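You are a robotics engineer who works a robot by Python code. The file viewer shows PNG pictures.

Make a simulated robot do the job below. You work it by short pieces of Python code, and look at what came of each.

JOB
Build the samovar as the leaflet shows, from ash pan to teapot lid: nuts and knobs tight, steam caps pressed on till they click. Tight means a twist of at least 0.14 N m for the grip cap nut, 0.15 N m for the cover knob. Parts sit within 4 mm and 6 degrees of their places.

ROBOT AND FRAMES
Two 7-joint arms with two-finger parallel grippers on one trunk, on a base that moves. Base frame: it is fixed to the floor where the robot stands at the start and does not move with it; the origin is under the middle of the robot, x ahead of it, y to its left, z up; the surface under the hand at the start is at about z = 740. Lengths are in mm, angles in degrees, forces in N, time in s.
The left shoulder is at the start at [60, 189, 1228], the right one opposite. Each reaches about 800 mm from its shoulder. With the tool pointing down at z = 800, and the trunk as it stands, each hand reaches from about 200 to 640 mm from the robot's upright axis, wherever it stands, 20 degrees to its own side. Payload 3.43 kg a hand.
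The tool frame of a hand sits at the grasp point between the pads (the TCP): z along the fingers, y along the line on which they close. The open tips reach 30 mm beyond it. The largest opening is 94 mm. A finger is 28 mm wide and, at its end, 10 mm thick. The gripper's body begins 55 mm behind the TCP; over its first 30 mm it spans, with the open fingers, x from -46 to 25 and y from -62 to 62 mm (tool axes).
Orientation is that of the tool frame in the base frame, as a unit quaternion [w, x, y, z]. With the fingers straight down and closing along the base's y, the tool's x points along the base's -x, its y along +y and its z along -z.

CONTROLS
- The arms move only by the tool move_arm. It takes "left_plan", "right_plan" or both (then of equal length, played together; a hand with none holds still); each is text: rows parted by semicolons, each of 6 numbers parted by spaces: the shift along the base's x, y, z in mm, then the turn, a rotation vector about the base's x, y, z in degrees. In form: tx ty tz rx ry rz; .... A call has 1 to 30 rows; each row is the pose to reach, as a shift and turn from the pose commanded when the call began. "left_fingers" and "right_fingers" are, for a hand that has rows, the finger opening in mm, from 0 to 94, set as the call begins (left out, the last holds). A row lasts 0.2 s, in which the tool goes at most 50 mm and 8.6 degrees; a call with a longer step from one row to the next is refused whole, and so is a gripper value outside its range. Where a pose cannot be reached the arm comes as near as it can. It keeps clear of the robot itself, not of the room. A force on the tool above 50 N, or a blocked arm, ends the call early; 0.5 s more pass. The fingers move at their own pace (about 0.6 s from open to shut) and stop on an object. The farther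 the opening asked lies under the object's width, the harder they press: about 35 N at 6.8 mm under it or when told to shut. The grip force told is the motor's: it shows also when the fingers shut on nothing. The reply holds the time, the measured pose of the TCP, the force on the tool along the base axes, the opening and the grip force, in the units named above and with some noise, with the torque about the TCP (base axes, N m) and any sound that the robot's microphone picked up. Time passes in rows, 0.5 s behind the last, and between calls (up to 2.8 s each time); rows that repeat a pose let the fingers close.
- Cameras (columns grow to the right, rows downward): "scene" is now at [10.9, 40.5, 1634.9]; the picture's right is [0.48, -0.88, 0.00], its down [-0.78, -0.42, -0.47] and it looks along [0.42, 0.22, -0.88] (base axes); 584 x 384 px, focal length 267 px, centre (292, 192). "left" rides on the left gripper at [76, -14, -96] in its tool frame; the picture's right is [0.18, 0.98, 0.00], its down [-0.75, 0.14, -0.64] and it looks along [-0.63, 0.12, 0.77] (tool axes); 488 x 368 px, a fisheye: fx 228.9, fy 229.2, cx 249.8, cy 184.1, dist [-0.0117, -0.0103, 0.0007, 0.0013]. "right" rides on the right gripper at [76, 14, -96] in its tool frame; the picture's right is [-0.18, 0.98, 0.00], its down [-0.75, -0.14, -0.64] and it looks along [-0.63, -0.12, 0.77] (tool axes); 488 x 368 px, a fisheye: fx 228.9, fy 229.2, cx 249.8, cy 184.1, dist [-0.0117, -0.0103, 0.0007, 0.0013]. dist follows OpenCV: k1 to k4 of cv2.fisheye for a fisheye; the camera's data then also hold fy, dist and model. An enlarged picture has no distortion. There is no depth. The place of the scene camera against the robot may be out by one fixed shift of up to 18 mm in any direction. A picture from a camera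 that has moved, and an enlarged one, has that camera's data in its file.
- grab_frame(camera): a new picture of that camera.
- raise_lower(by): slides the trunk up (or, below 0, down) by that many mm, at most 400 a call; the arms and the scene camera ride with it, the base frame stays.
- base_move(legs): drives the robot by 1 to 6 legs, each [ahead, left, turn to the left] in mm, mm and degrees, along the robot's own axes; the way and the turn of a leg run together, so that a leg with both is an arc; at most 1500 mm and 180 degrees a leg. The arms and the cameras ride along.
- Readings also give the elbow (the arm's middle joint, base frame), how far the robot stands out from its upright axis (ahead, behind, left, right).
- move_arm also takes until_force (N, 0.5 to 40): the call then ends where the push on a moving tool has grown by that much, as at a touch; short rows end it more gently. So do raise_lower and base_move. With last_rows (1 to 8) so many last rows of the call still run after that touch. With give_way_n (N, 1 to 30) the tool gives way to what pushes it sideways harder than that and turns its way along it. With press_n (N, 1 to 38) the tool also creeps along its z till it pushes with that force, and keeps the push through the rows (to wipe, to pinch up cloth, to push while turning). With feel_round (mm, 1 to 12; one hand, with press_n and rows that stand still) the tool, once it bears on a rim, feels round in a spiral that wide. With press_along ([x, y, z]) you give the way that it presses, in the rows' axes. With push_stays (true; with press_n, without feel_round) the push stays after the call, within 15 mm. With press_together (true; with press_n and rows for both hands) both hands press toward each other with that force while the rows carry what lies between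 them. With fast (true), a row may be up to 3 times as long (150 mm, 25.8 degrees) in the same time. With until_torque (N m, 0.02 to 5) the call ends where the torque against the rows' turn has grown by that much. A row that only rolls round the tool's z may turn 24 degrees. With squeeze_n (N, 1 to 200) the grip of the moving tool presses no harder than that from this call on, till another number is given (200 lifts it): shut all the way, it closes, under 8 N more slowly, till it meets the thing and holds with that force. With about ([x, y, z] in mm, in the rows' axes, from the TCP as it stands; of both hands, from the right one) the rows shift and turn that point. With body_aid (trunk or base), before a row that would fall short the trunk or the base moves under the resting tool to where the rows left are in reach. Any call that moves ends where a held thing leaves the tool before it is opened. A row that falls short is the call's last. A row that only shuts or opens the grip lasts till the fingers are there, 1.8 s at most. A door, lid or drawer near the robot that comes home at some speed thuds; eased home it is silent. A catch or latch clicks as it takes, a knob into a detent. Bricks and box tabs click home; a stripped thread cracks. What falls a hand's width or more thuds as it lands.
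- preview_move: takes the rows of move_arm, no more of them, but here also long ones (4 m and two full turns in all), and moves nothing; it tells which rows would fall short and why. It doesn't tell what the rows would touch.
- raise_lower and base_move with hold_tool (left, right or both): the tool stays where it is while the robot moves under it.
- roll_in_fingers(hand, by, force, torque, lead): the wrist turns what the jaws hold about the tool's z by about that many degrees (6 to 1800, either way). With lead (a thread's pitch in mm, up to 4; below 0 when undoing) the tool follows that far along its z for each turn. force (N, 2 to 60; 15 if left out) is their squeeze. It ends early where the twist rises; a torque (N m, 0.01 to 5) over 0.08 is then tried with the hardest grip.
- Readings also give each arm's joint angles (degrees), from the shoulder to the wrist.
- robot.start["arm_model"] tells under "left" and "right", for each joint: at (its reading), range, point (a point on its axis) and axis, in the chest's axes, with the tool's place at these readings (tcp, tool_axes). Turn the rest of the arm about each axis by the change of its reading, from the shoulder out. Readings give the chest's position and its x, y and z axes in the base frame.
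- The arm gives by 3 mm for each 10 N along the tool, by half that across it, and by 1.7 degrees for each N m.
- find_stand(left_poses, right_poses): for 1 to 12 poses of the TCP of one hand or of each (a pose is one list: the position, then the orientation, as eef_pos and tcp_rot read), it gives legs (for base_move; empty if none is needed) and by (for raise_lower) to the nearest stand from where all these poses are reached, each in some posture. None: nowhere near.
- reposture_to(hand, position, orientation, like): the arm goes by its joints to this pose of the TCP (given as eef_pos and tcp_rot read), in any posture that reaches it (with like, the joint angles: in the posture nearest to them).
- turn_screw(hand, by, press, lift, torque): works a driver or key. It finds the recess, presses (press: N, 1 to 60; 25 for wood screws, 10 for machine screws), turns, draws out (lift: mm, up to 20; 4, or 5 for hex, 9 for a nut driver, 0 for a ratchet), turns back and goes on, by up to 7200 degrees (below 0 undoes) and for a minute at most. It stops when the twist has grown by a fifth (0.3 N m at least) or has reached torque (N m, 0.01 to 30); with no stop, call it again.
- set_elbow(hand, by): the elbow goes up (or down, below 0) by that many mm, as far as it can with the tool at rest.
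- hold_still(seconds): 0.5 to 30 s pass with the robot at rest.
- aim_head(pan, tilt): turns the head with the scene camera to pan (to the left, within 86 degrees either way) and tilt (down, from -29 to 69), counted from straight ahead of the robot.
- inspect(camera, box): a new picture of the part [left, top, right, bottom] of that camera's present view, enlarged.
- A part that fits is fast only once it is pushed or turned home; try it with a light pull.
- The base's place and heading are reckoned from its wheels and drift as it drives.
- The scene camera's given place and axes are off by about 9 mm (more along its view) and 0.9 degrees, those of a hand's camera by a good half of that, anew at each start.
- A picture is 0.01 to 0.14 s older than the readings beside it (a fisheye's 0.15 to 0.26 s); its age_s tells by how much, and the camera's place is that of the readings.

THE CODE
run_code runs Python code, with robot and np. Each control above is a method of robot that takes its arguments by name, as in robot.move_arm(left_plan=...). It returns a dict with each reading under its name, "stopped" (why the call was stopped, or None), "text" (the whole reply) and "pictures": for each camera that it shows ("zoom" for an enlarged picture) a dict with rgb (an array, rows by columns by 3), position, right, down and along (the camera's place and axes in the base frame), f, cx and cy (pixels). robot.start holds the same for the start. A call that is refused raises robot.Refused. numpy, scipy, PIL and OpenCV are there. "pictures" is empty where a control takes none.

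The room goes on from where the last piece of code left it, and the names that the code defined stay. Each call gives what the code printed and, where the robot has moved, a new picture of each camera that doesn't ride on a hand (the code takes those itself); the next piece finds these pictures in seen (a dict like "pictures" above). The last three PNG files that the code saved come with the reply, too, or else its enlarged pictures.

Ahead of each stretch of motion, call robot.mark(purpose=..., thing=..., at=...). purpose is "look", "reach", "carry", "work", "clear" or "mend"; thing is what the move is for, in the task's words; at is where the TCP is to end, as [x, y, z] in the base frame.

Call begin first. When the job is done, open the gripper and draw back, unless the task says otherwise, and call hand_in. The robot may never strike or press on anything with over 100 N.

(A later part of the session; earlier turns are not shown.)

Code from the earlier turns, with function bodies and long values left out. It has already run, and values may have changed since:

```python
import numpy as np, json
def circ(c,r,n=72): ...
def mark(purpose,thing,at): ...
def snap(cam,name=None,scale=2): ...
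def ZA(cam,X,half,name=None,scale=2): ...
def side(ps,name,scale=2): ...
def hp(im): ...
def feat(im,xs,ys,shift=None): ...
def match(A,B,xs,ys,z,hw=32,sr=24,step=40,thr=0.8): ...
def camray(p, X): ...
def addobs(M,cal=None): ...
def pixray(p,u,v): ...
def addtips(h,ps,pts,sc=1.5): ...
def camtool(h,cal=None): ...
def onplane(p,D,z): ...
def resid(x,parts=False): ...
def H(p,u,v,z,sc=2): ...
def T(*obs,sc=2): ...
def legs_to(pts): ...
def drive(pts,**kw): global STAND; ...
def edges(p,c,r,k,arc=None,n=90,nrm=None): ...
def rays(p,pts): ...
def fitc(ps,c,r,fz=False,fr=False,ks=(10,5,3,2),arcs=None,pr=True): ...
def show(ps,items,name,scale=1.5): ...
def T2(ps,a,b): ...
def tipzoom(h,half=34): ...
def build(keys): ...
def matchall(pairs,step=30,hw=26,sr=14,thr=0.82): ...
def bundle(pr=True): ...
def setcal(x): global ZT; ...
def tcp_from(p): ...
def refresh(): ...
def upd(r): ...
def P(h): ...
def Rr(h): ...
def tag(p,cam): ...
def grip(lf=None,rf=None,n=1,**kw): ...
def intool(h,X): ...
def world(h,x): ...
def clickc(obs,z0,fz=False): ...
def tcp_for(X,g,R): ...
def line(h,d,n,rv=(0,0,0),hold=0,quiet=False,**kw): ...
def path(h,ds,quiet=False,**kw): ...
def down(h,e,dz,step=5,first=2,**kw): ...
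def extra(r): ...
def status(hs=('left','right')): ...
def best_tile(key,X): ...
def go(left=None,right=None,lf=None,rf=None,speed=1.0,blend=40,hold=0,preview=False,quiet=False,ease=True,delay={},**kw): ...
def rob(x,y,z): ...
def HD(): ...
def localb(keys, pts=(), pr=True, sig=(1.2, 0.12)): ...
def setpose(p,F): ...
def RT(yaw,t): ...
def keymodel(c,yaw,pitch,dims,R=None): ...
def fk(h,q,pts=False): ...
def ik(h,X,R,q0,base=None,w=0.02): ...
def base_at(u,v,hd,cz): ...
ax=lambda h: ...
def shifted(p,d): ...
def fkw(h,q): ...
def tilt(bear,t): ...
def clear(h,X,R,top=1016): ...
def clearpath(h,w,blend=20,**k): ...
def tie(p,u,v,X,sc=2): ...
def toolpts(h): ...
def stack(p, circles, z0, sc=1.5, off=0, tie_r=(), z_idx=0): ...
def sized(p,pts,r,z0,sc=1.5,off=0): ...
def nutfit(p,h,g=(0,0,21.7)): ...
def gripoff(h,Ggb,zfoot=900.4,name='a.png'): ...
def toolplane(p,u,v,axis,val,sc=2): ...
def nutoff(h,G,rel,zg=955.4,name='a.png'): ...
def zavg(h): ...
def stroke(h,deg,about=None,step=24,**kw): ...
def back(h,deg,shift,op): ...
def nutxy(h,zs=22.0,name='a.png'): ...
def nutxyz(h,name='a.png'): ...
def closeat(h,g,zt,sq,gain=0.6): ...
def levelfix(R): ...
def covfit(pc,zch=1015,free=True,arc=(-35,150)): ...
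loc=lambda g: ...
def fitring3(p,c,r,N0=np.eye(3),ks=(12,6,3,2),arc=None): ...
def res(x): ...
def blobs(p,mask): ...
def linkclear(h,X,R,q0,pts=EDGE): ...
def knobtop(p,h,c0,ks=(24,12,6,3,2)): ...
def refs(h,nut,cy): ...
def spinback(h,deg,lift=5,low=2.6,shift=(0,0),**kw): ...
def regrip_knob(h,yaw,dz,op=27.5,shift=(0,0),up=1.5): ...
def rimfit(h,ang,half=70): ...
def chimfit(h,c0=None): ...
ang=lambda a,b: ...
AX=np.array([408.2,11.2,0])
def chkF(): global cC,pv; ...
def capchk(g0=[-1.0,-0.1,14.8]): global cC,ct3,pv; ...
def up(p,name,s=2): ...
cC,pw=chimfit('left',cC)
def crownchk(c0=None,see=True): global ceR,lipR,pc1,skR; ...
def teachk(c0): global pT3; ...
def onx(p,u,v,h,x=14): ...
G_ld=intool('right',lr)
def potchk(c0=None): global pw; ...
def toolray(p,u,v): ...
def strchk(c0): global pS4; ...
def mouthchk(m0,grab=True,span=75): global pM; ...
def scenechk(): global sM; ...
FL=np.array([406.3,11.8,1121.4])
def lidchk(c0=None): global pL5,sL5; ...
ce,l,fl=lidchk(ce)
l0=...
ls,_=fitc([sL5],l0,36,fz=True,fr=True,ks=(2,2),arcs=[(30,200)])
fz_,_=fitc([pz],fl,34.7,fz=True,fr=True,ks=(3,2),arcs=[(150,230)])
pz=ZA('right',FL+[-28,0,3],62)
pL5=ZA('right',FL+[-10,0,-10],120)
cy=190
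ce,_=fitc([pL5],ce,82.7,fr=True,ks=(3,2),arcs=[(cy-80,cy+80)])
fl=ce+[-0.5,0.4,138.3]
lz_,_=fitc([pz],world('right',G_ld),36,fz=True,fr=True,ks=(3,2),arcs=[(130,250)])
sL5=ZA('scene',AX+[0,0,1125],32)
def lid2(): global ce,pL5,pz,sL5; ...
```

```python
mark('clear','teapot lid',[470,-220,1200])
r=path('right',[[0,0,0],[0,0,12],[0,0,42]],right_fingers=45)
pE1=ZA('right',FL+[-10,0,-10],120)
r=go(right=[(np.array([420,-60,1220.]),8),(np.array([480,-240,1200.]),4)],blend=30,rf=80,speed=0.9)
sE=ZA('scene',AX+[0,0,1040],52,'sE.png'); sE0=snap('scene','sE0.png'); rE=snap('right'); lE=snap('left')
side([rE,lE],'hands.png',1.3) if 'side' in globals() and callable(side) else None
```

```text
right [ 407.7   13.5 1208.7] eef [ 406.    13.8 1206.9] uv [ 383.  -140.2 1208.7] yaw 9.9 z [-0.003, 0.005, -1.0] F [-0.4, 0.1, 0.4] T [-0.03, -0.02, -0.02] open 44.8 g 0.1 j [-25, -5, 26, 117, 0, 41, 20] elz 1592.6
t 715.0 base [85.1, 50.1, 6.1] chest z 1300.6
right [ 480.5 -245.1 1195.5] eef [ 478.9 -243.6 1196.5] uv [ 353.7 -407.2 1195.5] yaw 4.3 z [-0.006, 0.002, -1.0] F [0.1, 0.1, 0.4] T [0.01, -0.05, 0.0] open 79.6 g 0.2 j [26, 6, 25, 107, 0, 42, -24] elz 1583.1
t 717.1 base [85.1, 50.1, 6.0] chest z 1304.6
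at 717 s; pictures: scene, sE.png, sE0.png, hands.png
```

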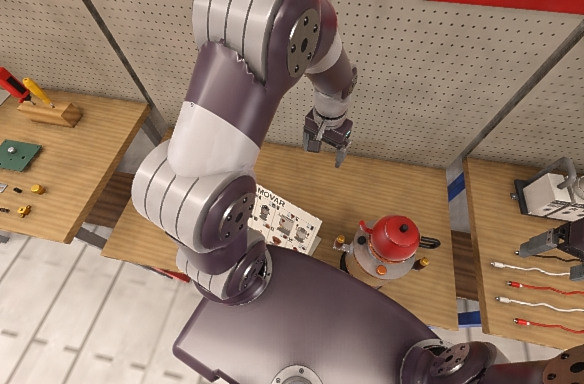

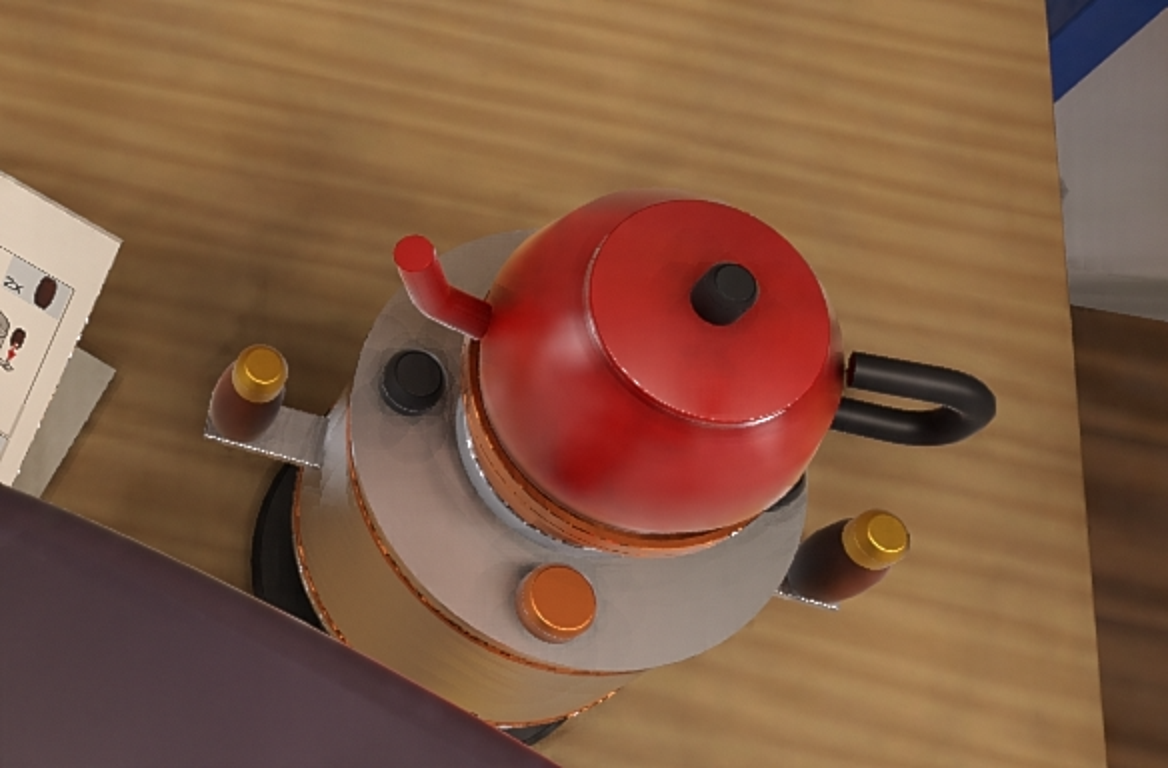

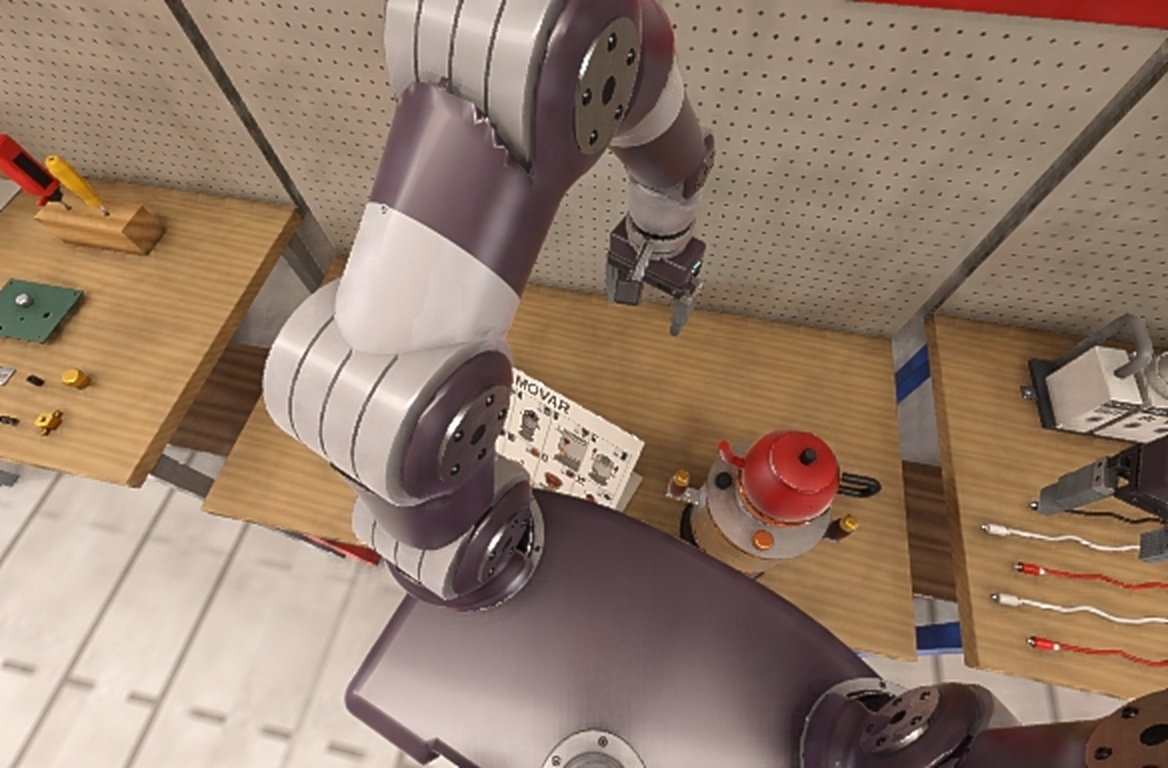

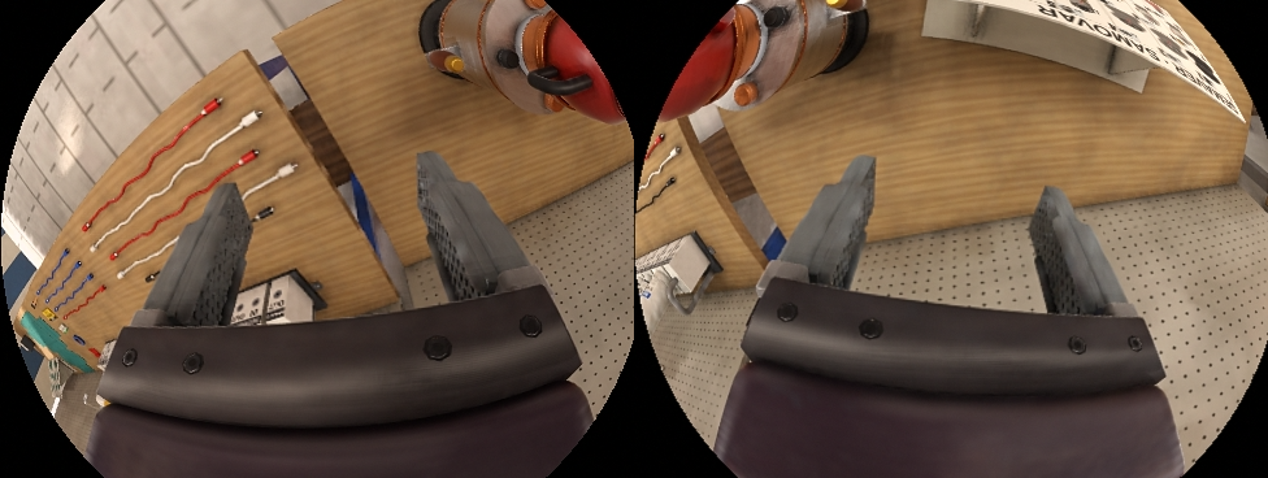

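```python
up(pE1,'pE1.png')
ce,_=fitc([pE1],AX+[-2,-1,983],82.7,fz=True,fr=True,ks=(12,6,3),arcs=[(120,260)],pr=False)
ce,_=fitc([pE1],ce,82.7,fr=True,ks=(3,2),arcs=[(110,270)])
ld,rld=fitc([pE1],ce+[0,0.5,139.5],36,fz=True,fr=True,ks=(6,3,2)); ld,rld=fitc([pE1],ld,36,fr=True,ks=(3,2)); print('lid-cover',ld-ce)
nL_=H(sE,265,366,971); nR_=H(sE,884,533,971); spt=H(sE,414,253,1109.5); kn=H(sE,734,283,1145)
print('handle line',ang(nL_,nR_),'spout',ang(spt,kn),'knob',kn,(nL_+nR_)/2)
# tap key: long edges in the left hand's picture taken over the crown
a=H(pw,470,26,905); b=H(pw,597,62,905); a2=H(pw,466,88,905); b2=H(pw,586,125,905)
print('key',ang(b,a),ang(b2,a2))
zk=ZA('right',H(pw,530,75,905),20,'zk.png')
```

```text
circle [405.2, 10.81, 987.79] r 82.70 n 90 inl 1.00 med 0.04
circle [405.78, 11.73, 1127.29] r 36.00 n 86 inl 0.88 med 0.18
circle [406.05, 11.68, 1126.57] r 36.00 n 89 inl 0.91 med 0.13
lid-cover [  0.8   0.9 138.8]
handle line 108.22074440655294 spout 108.67549515863189 knob [ 406.2   11.8 1145. ] [406.3  11.  971. ]
key 110.20135654582357 108.89238564299319
at 717 s; pictures: pE1.png, zk.png
```

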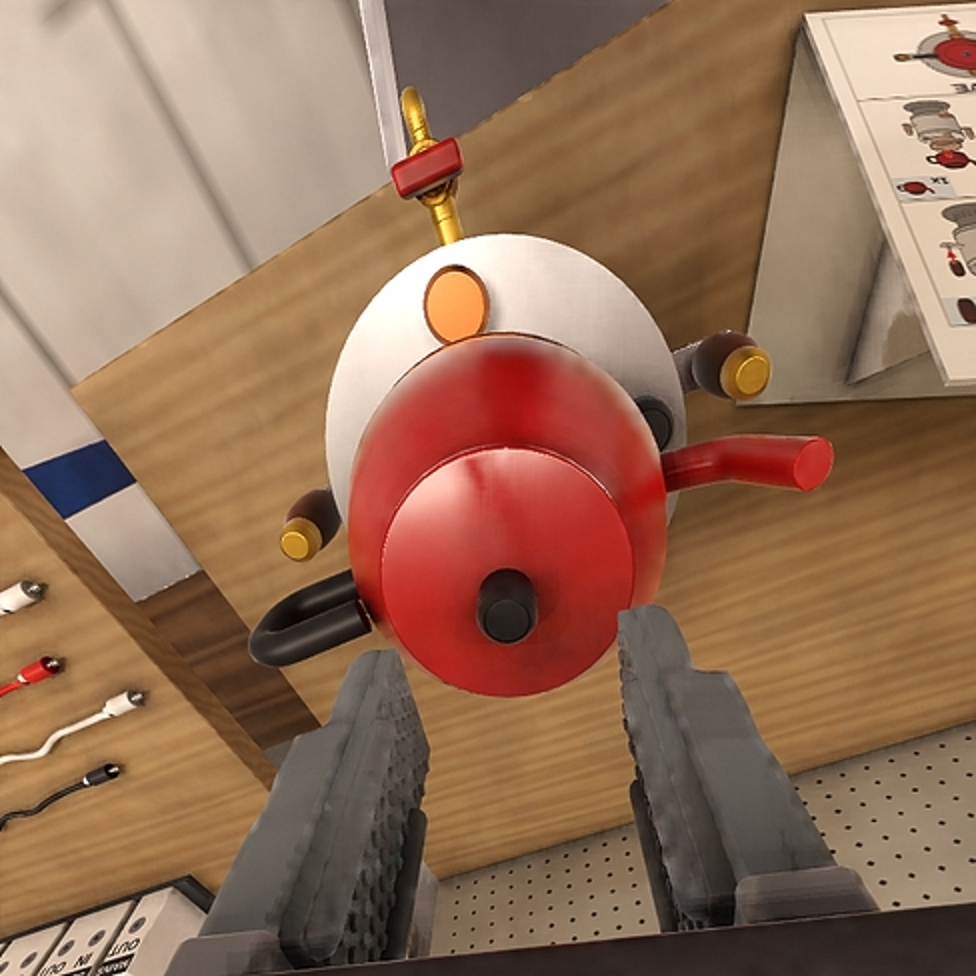

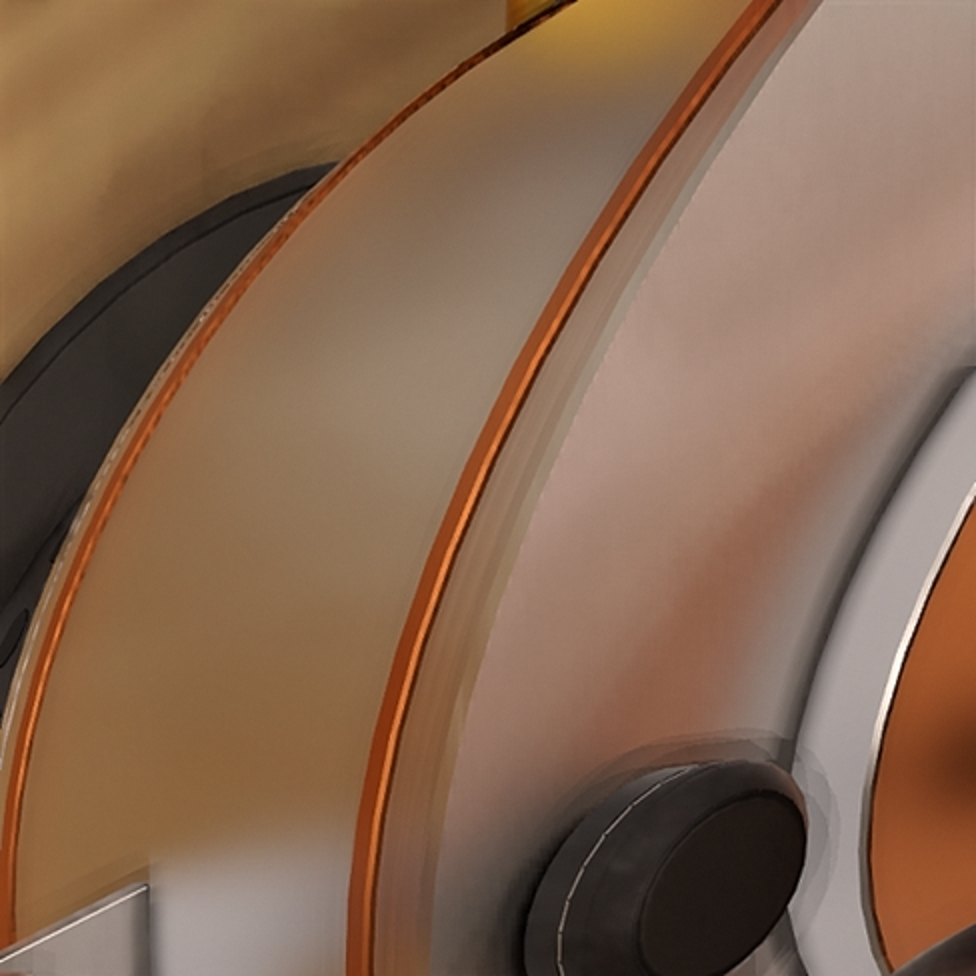

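```python
zL_=ZA('left',AX+[0,40,800],45,'zL_.png'); zR_=ZA('right',AX+[0,-40,800],45,'zR_.png')
for p_,arc in ((zL_,(20,130)),(zR_,(-110,-10))):
    items=[circ([406.3,11,983],82.7,150),circ([406.3,11,829],79.7,150),circ([406.3,11,747],88,150)]
show([zL_,zR_],items,'o.png',1.4)
```

```text
at 717 s; pictures: zL_.png, zR_.png, o.png
```

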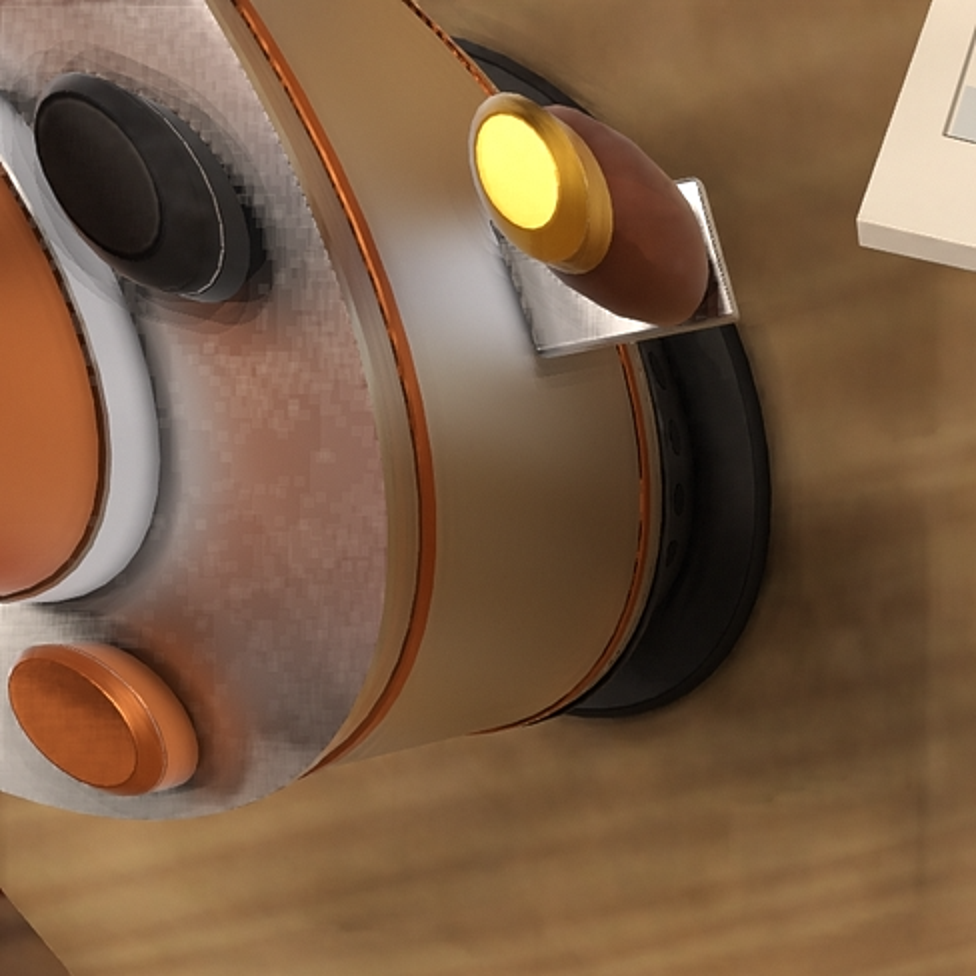

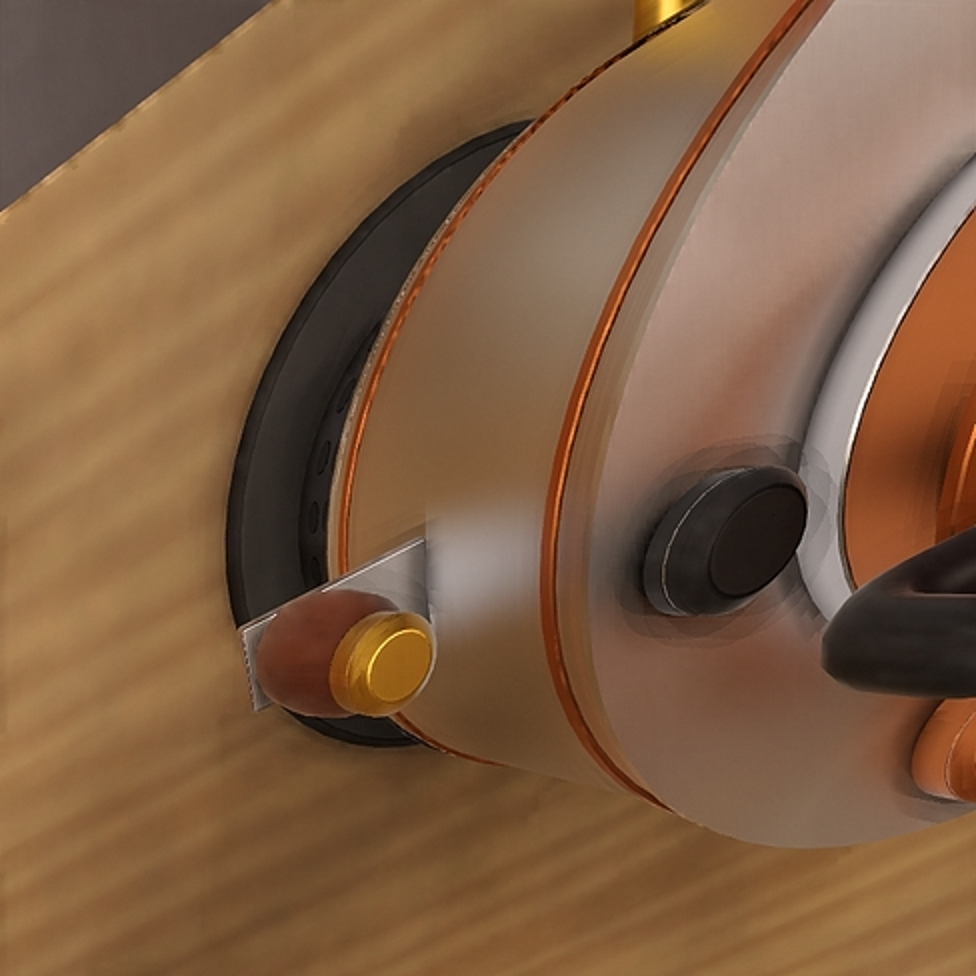

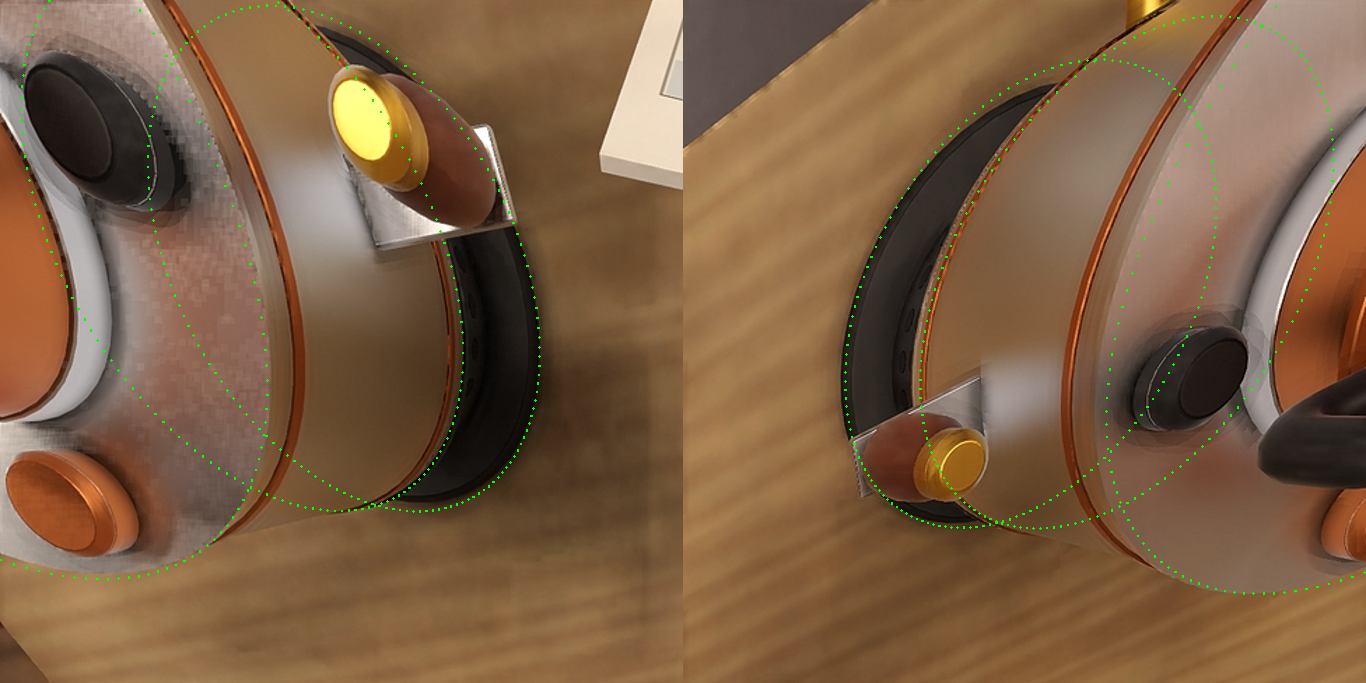

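Request:
hand_in()

```text
Handed in.
```

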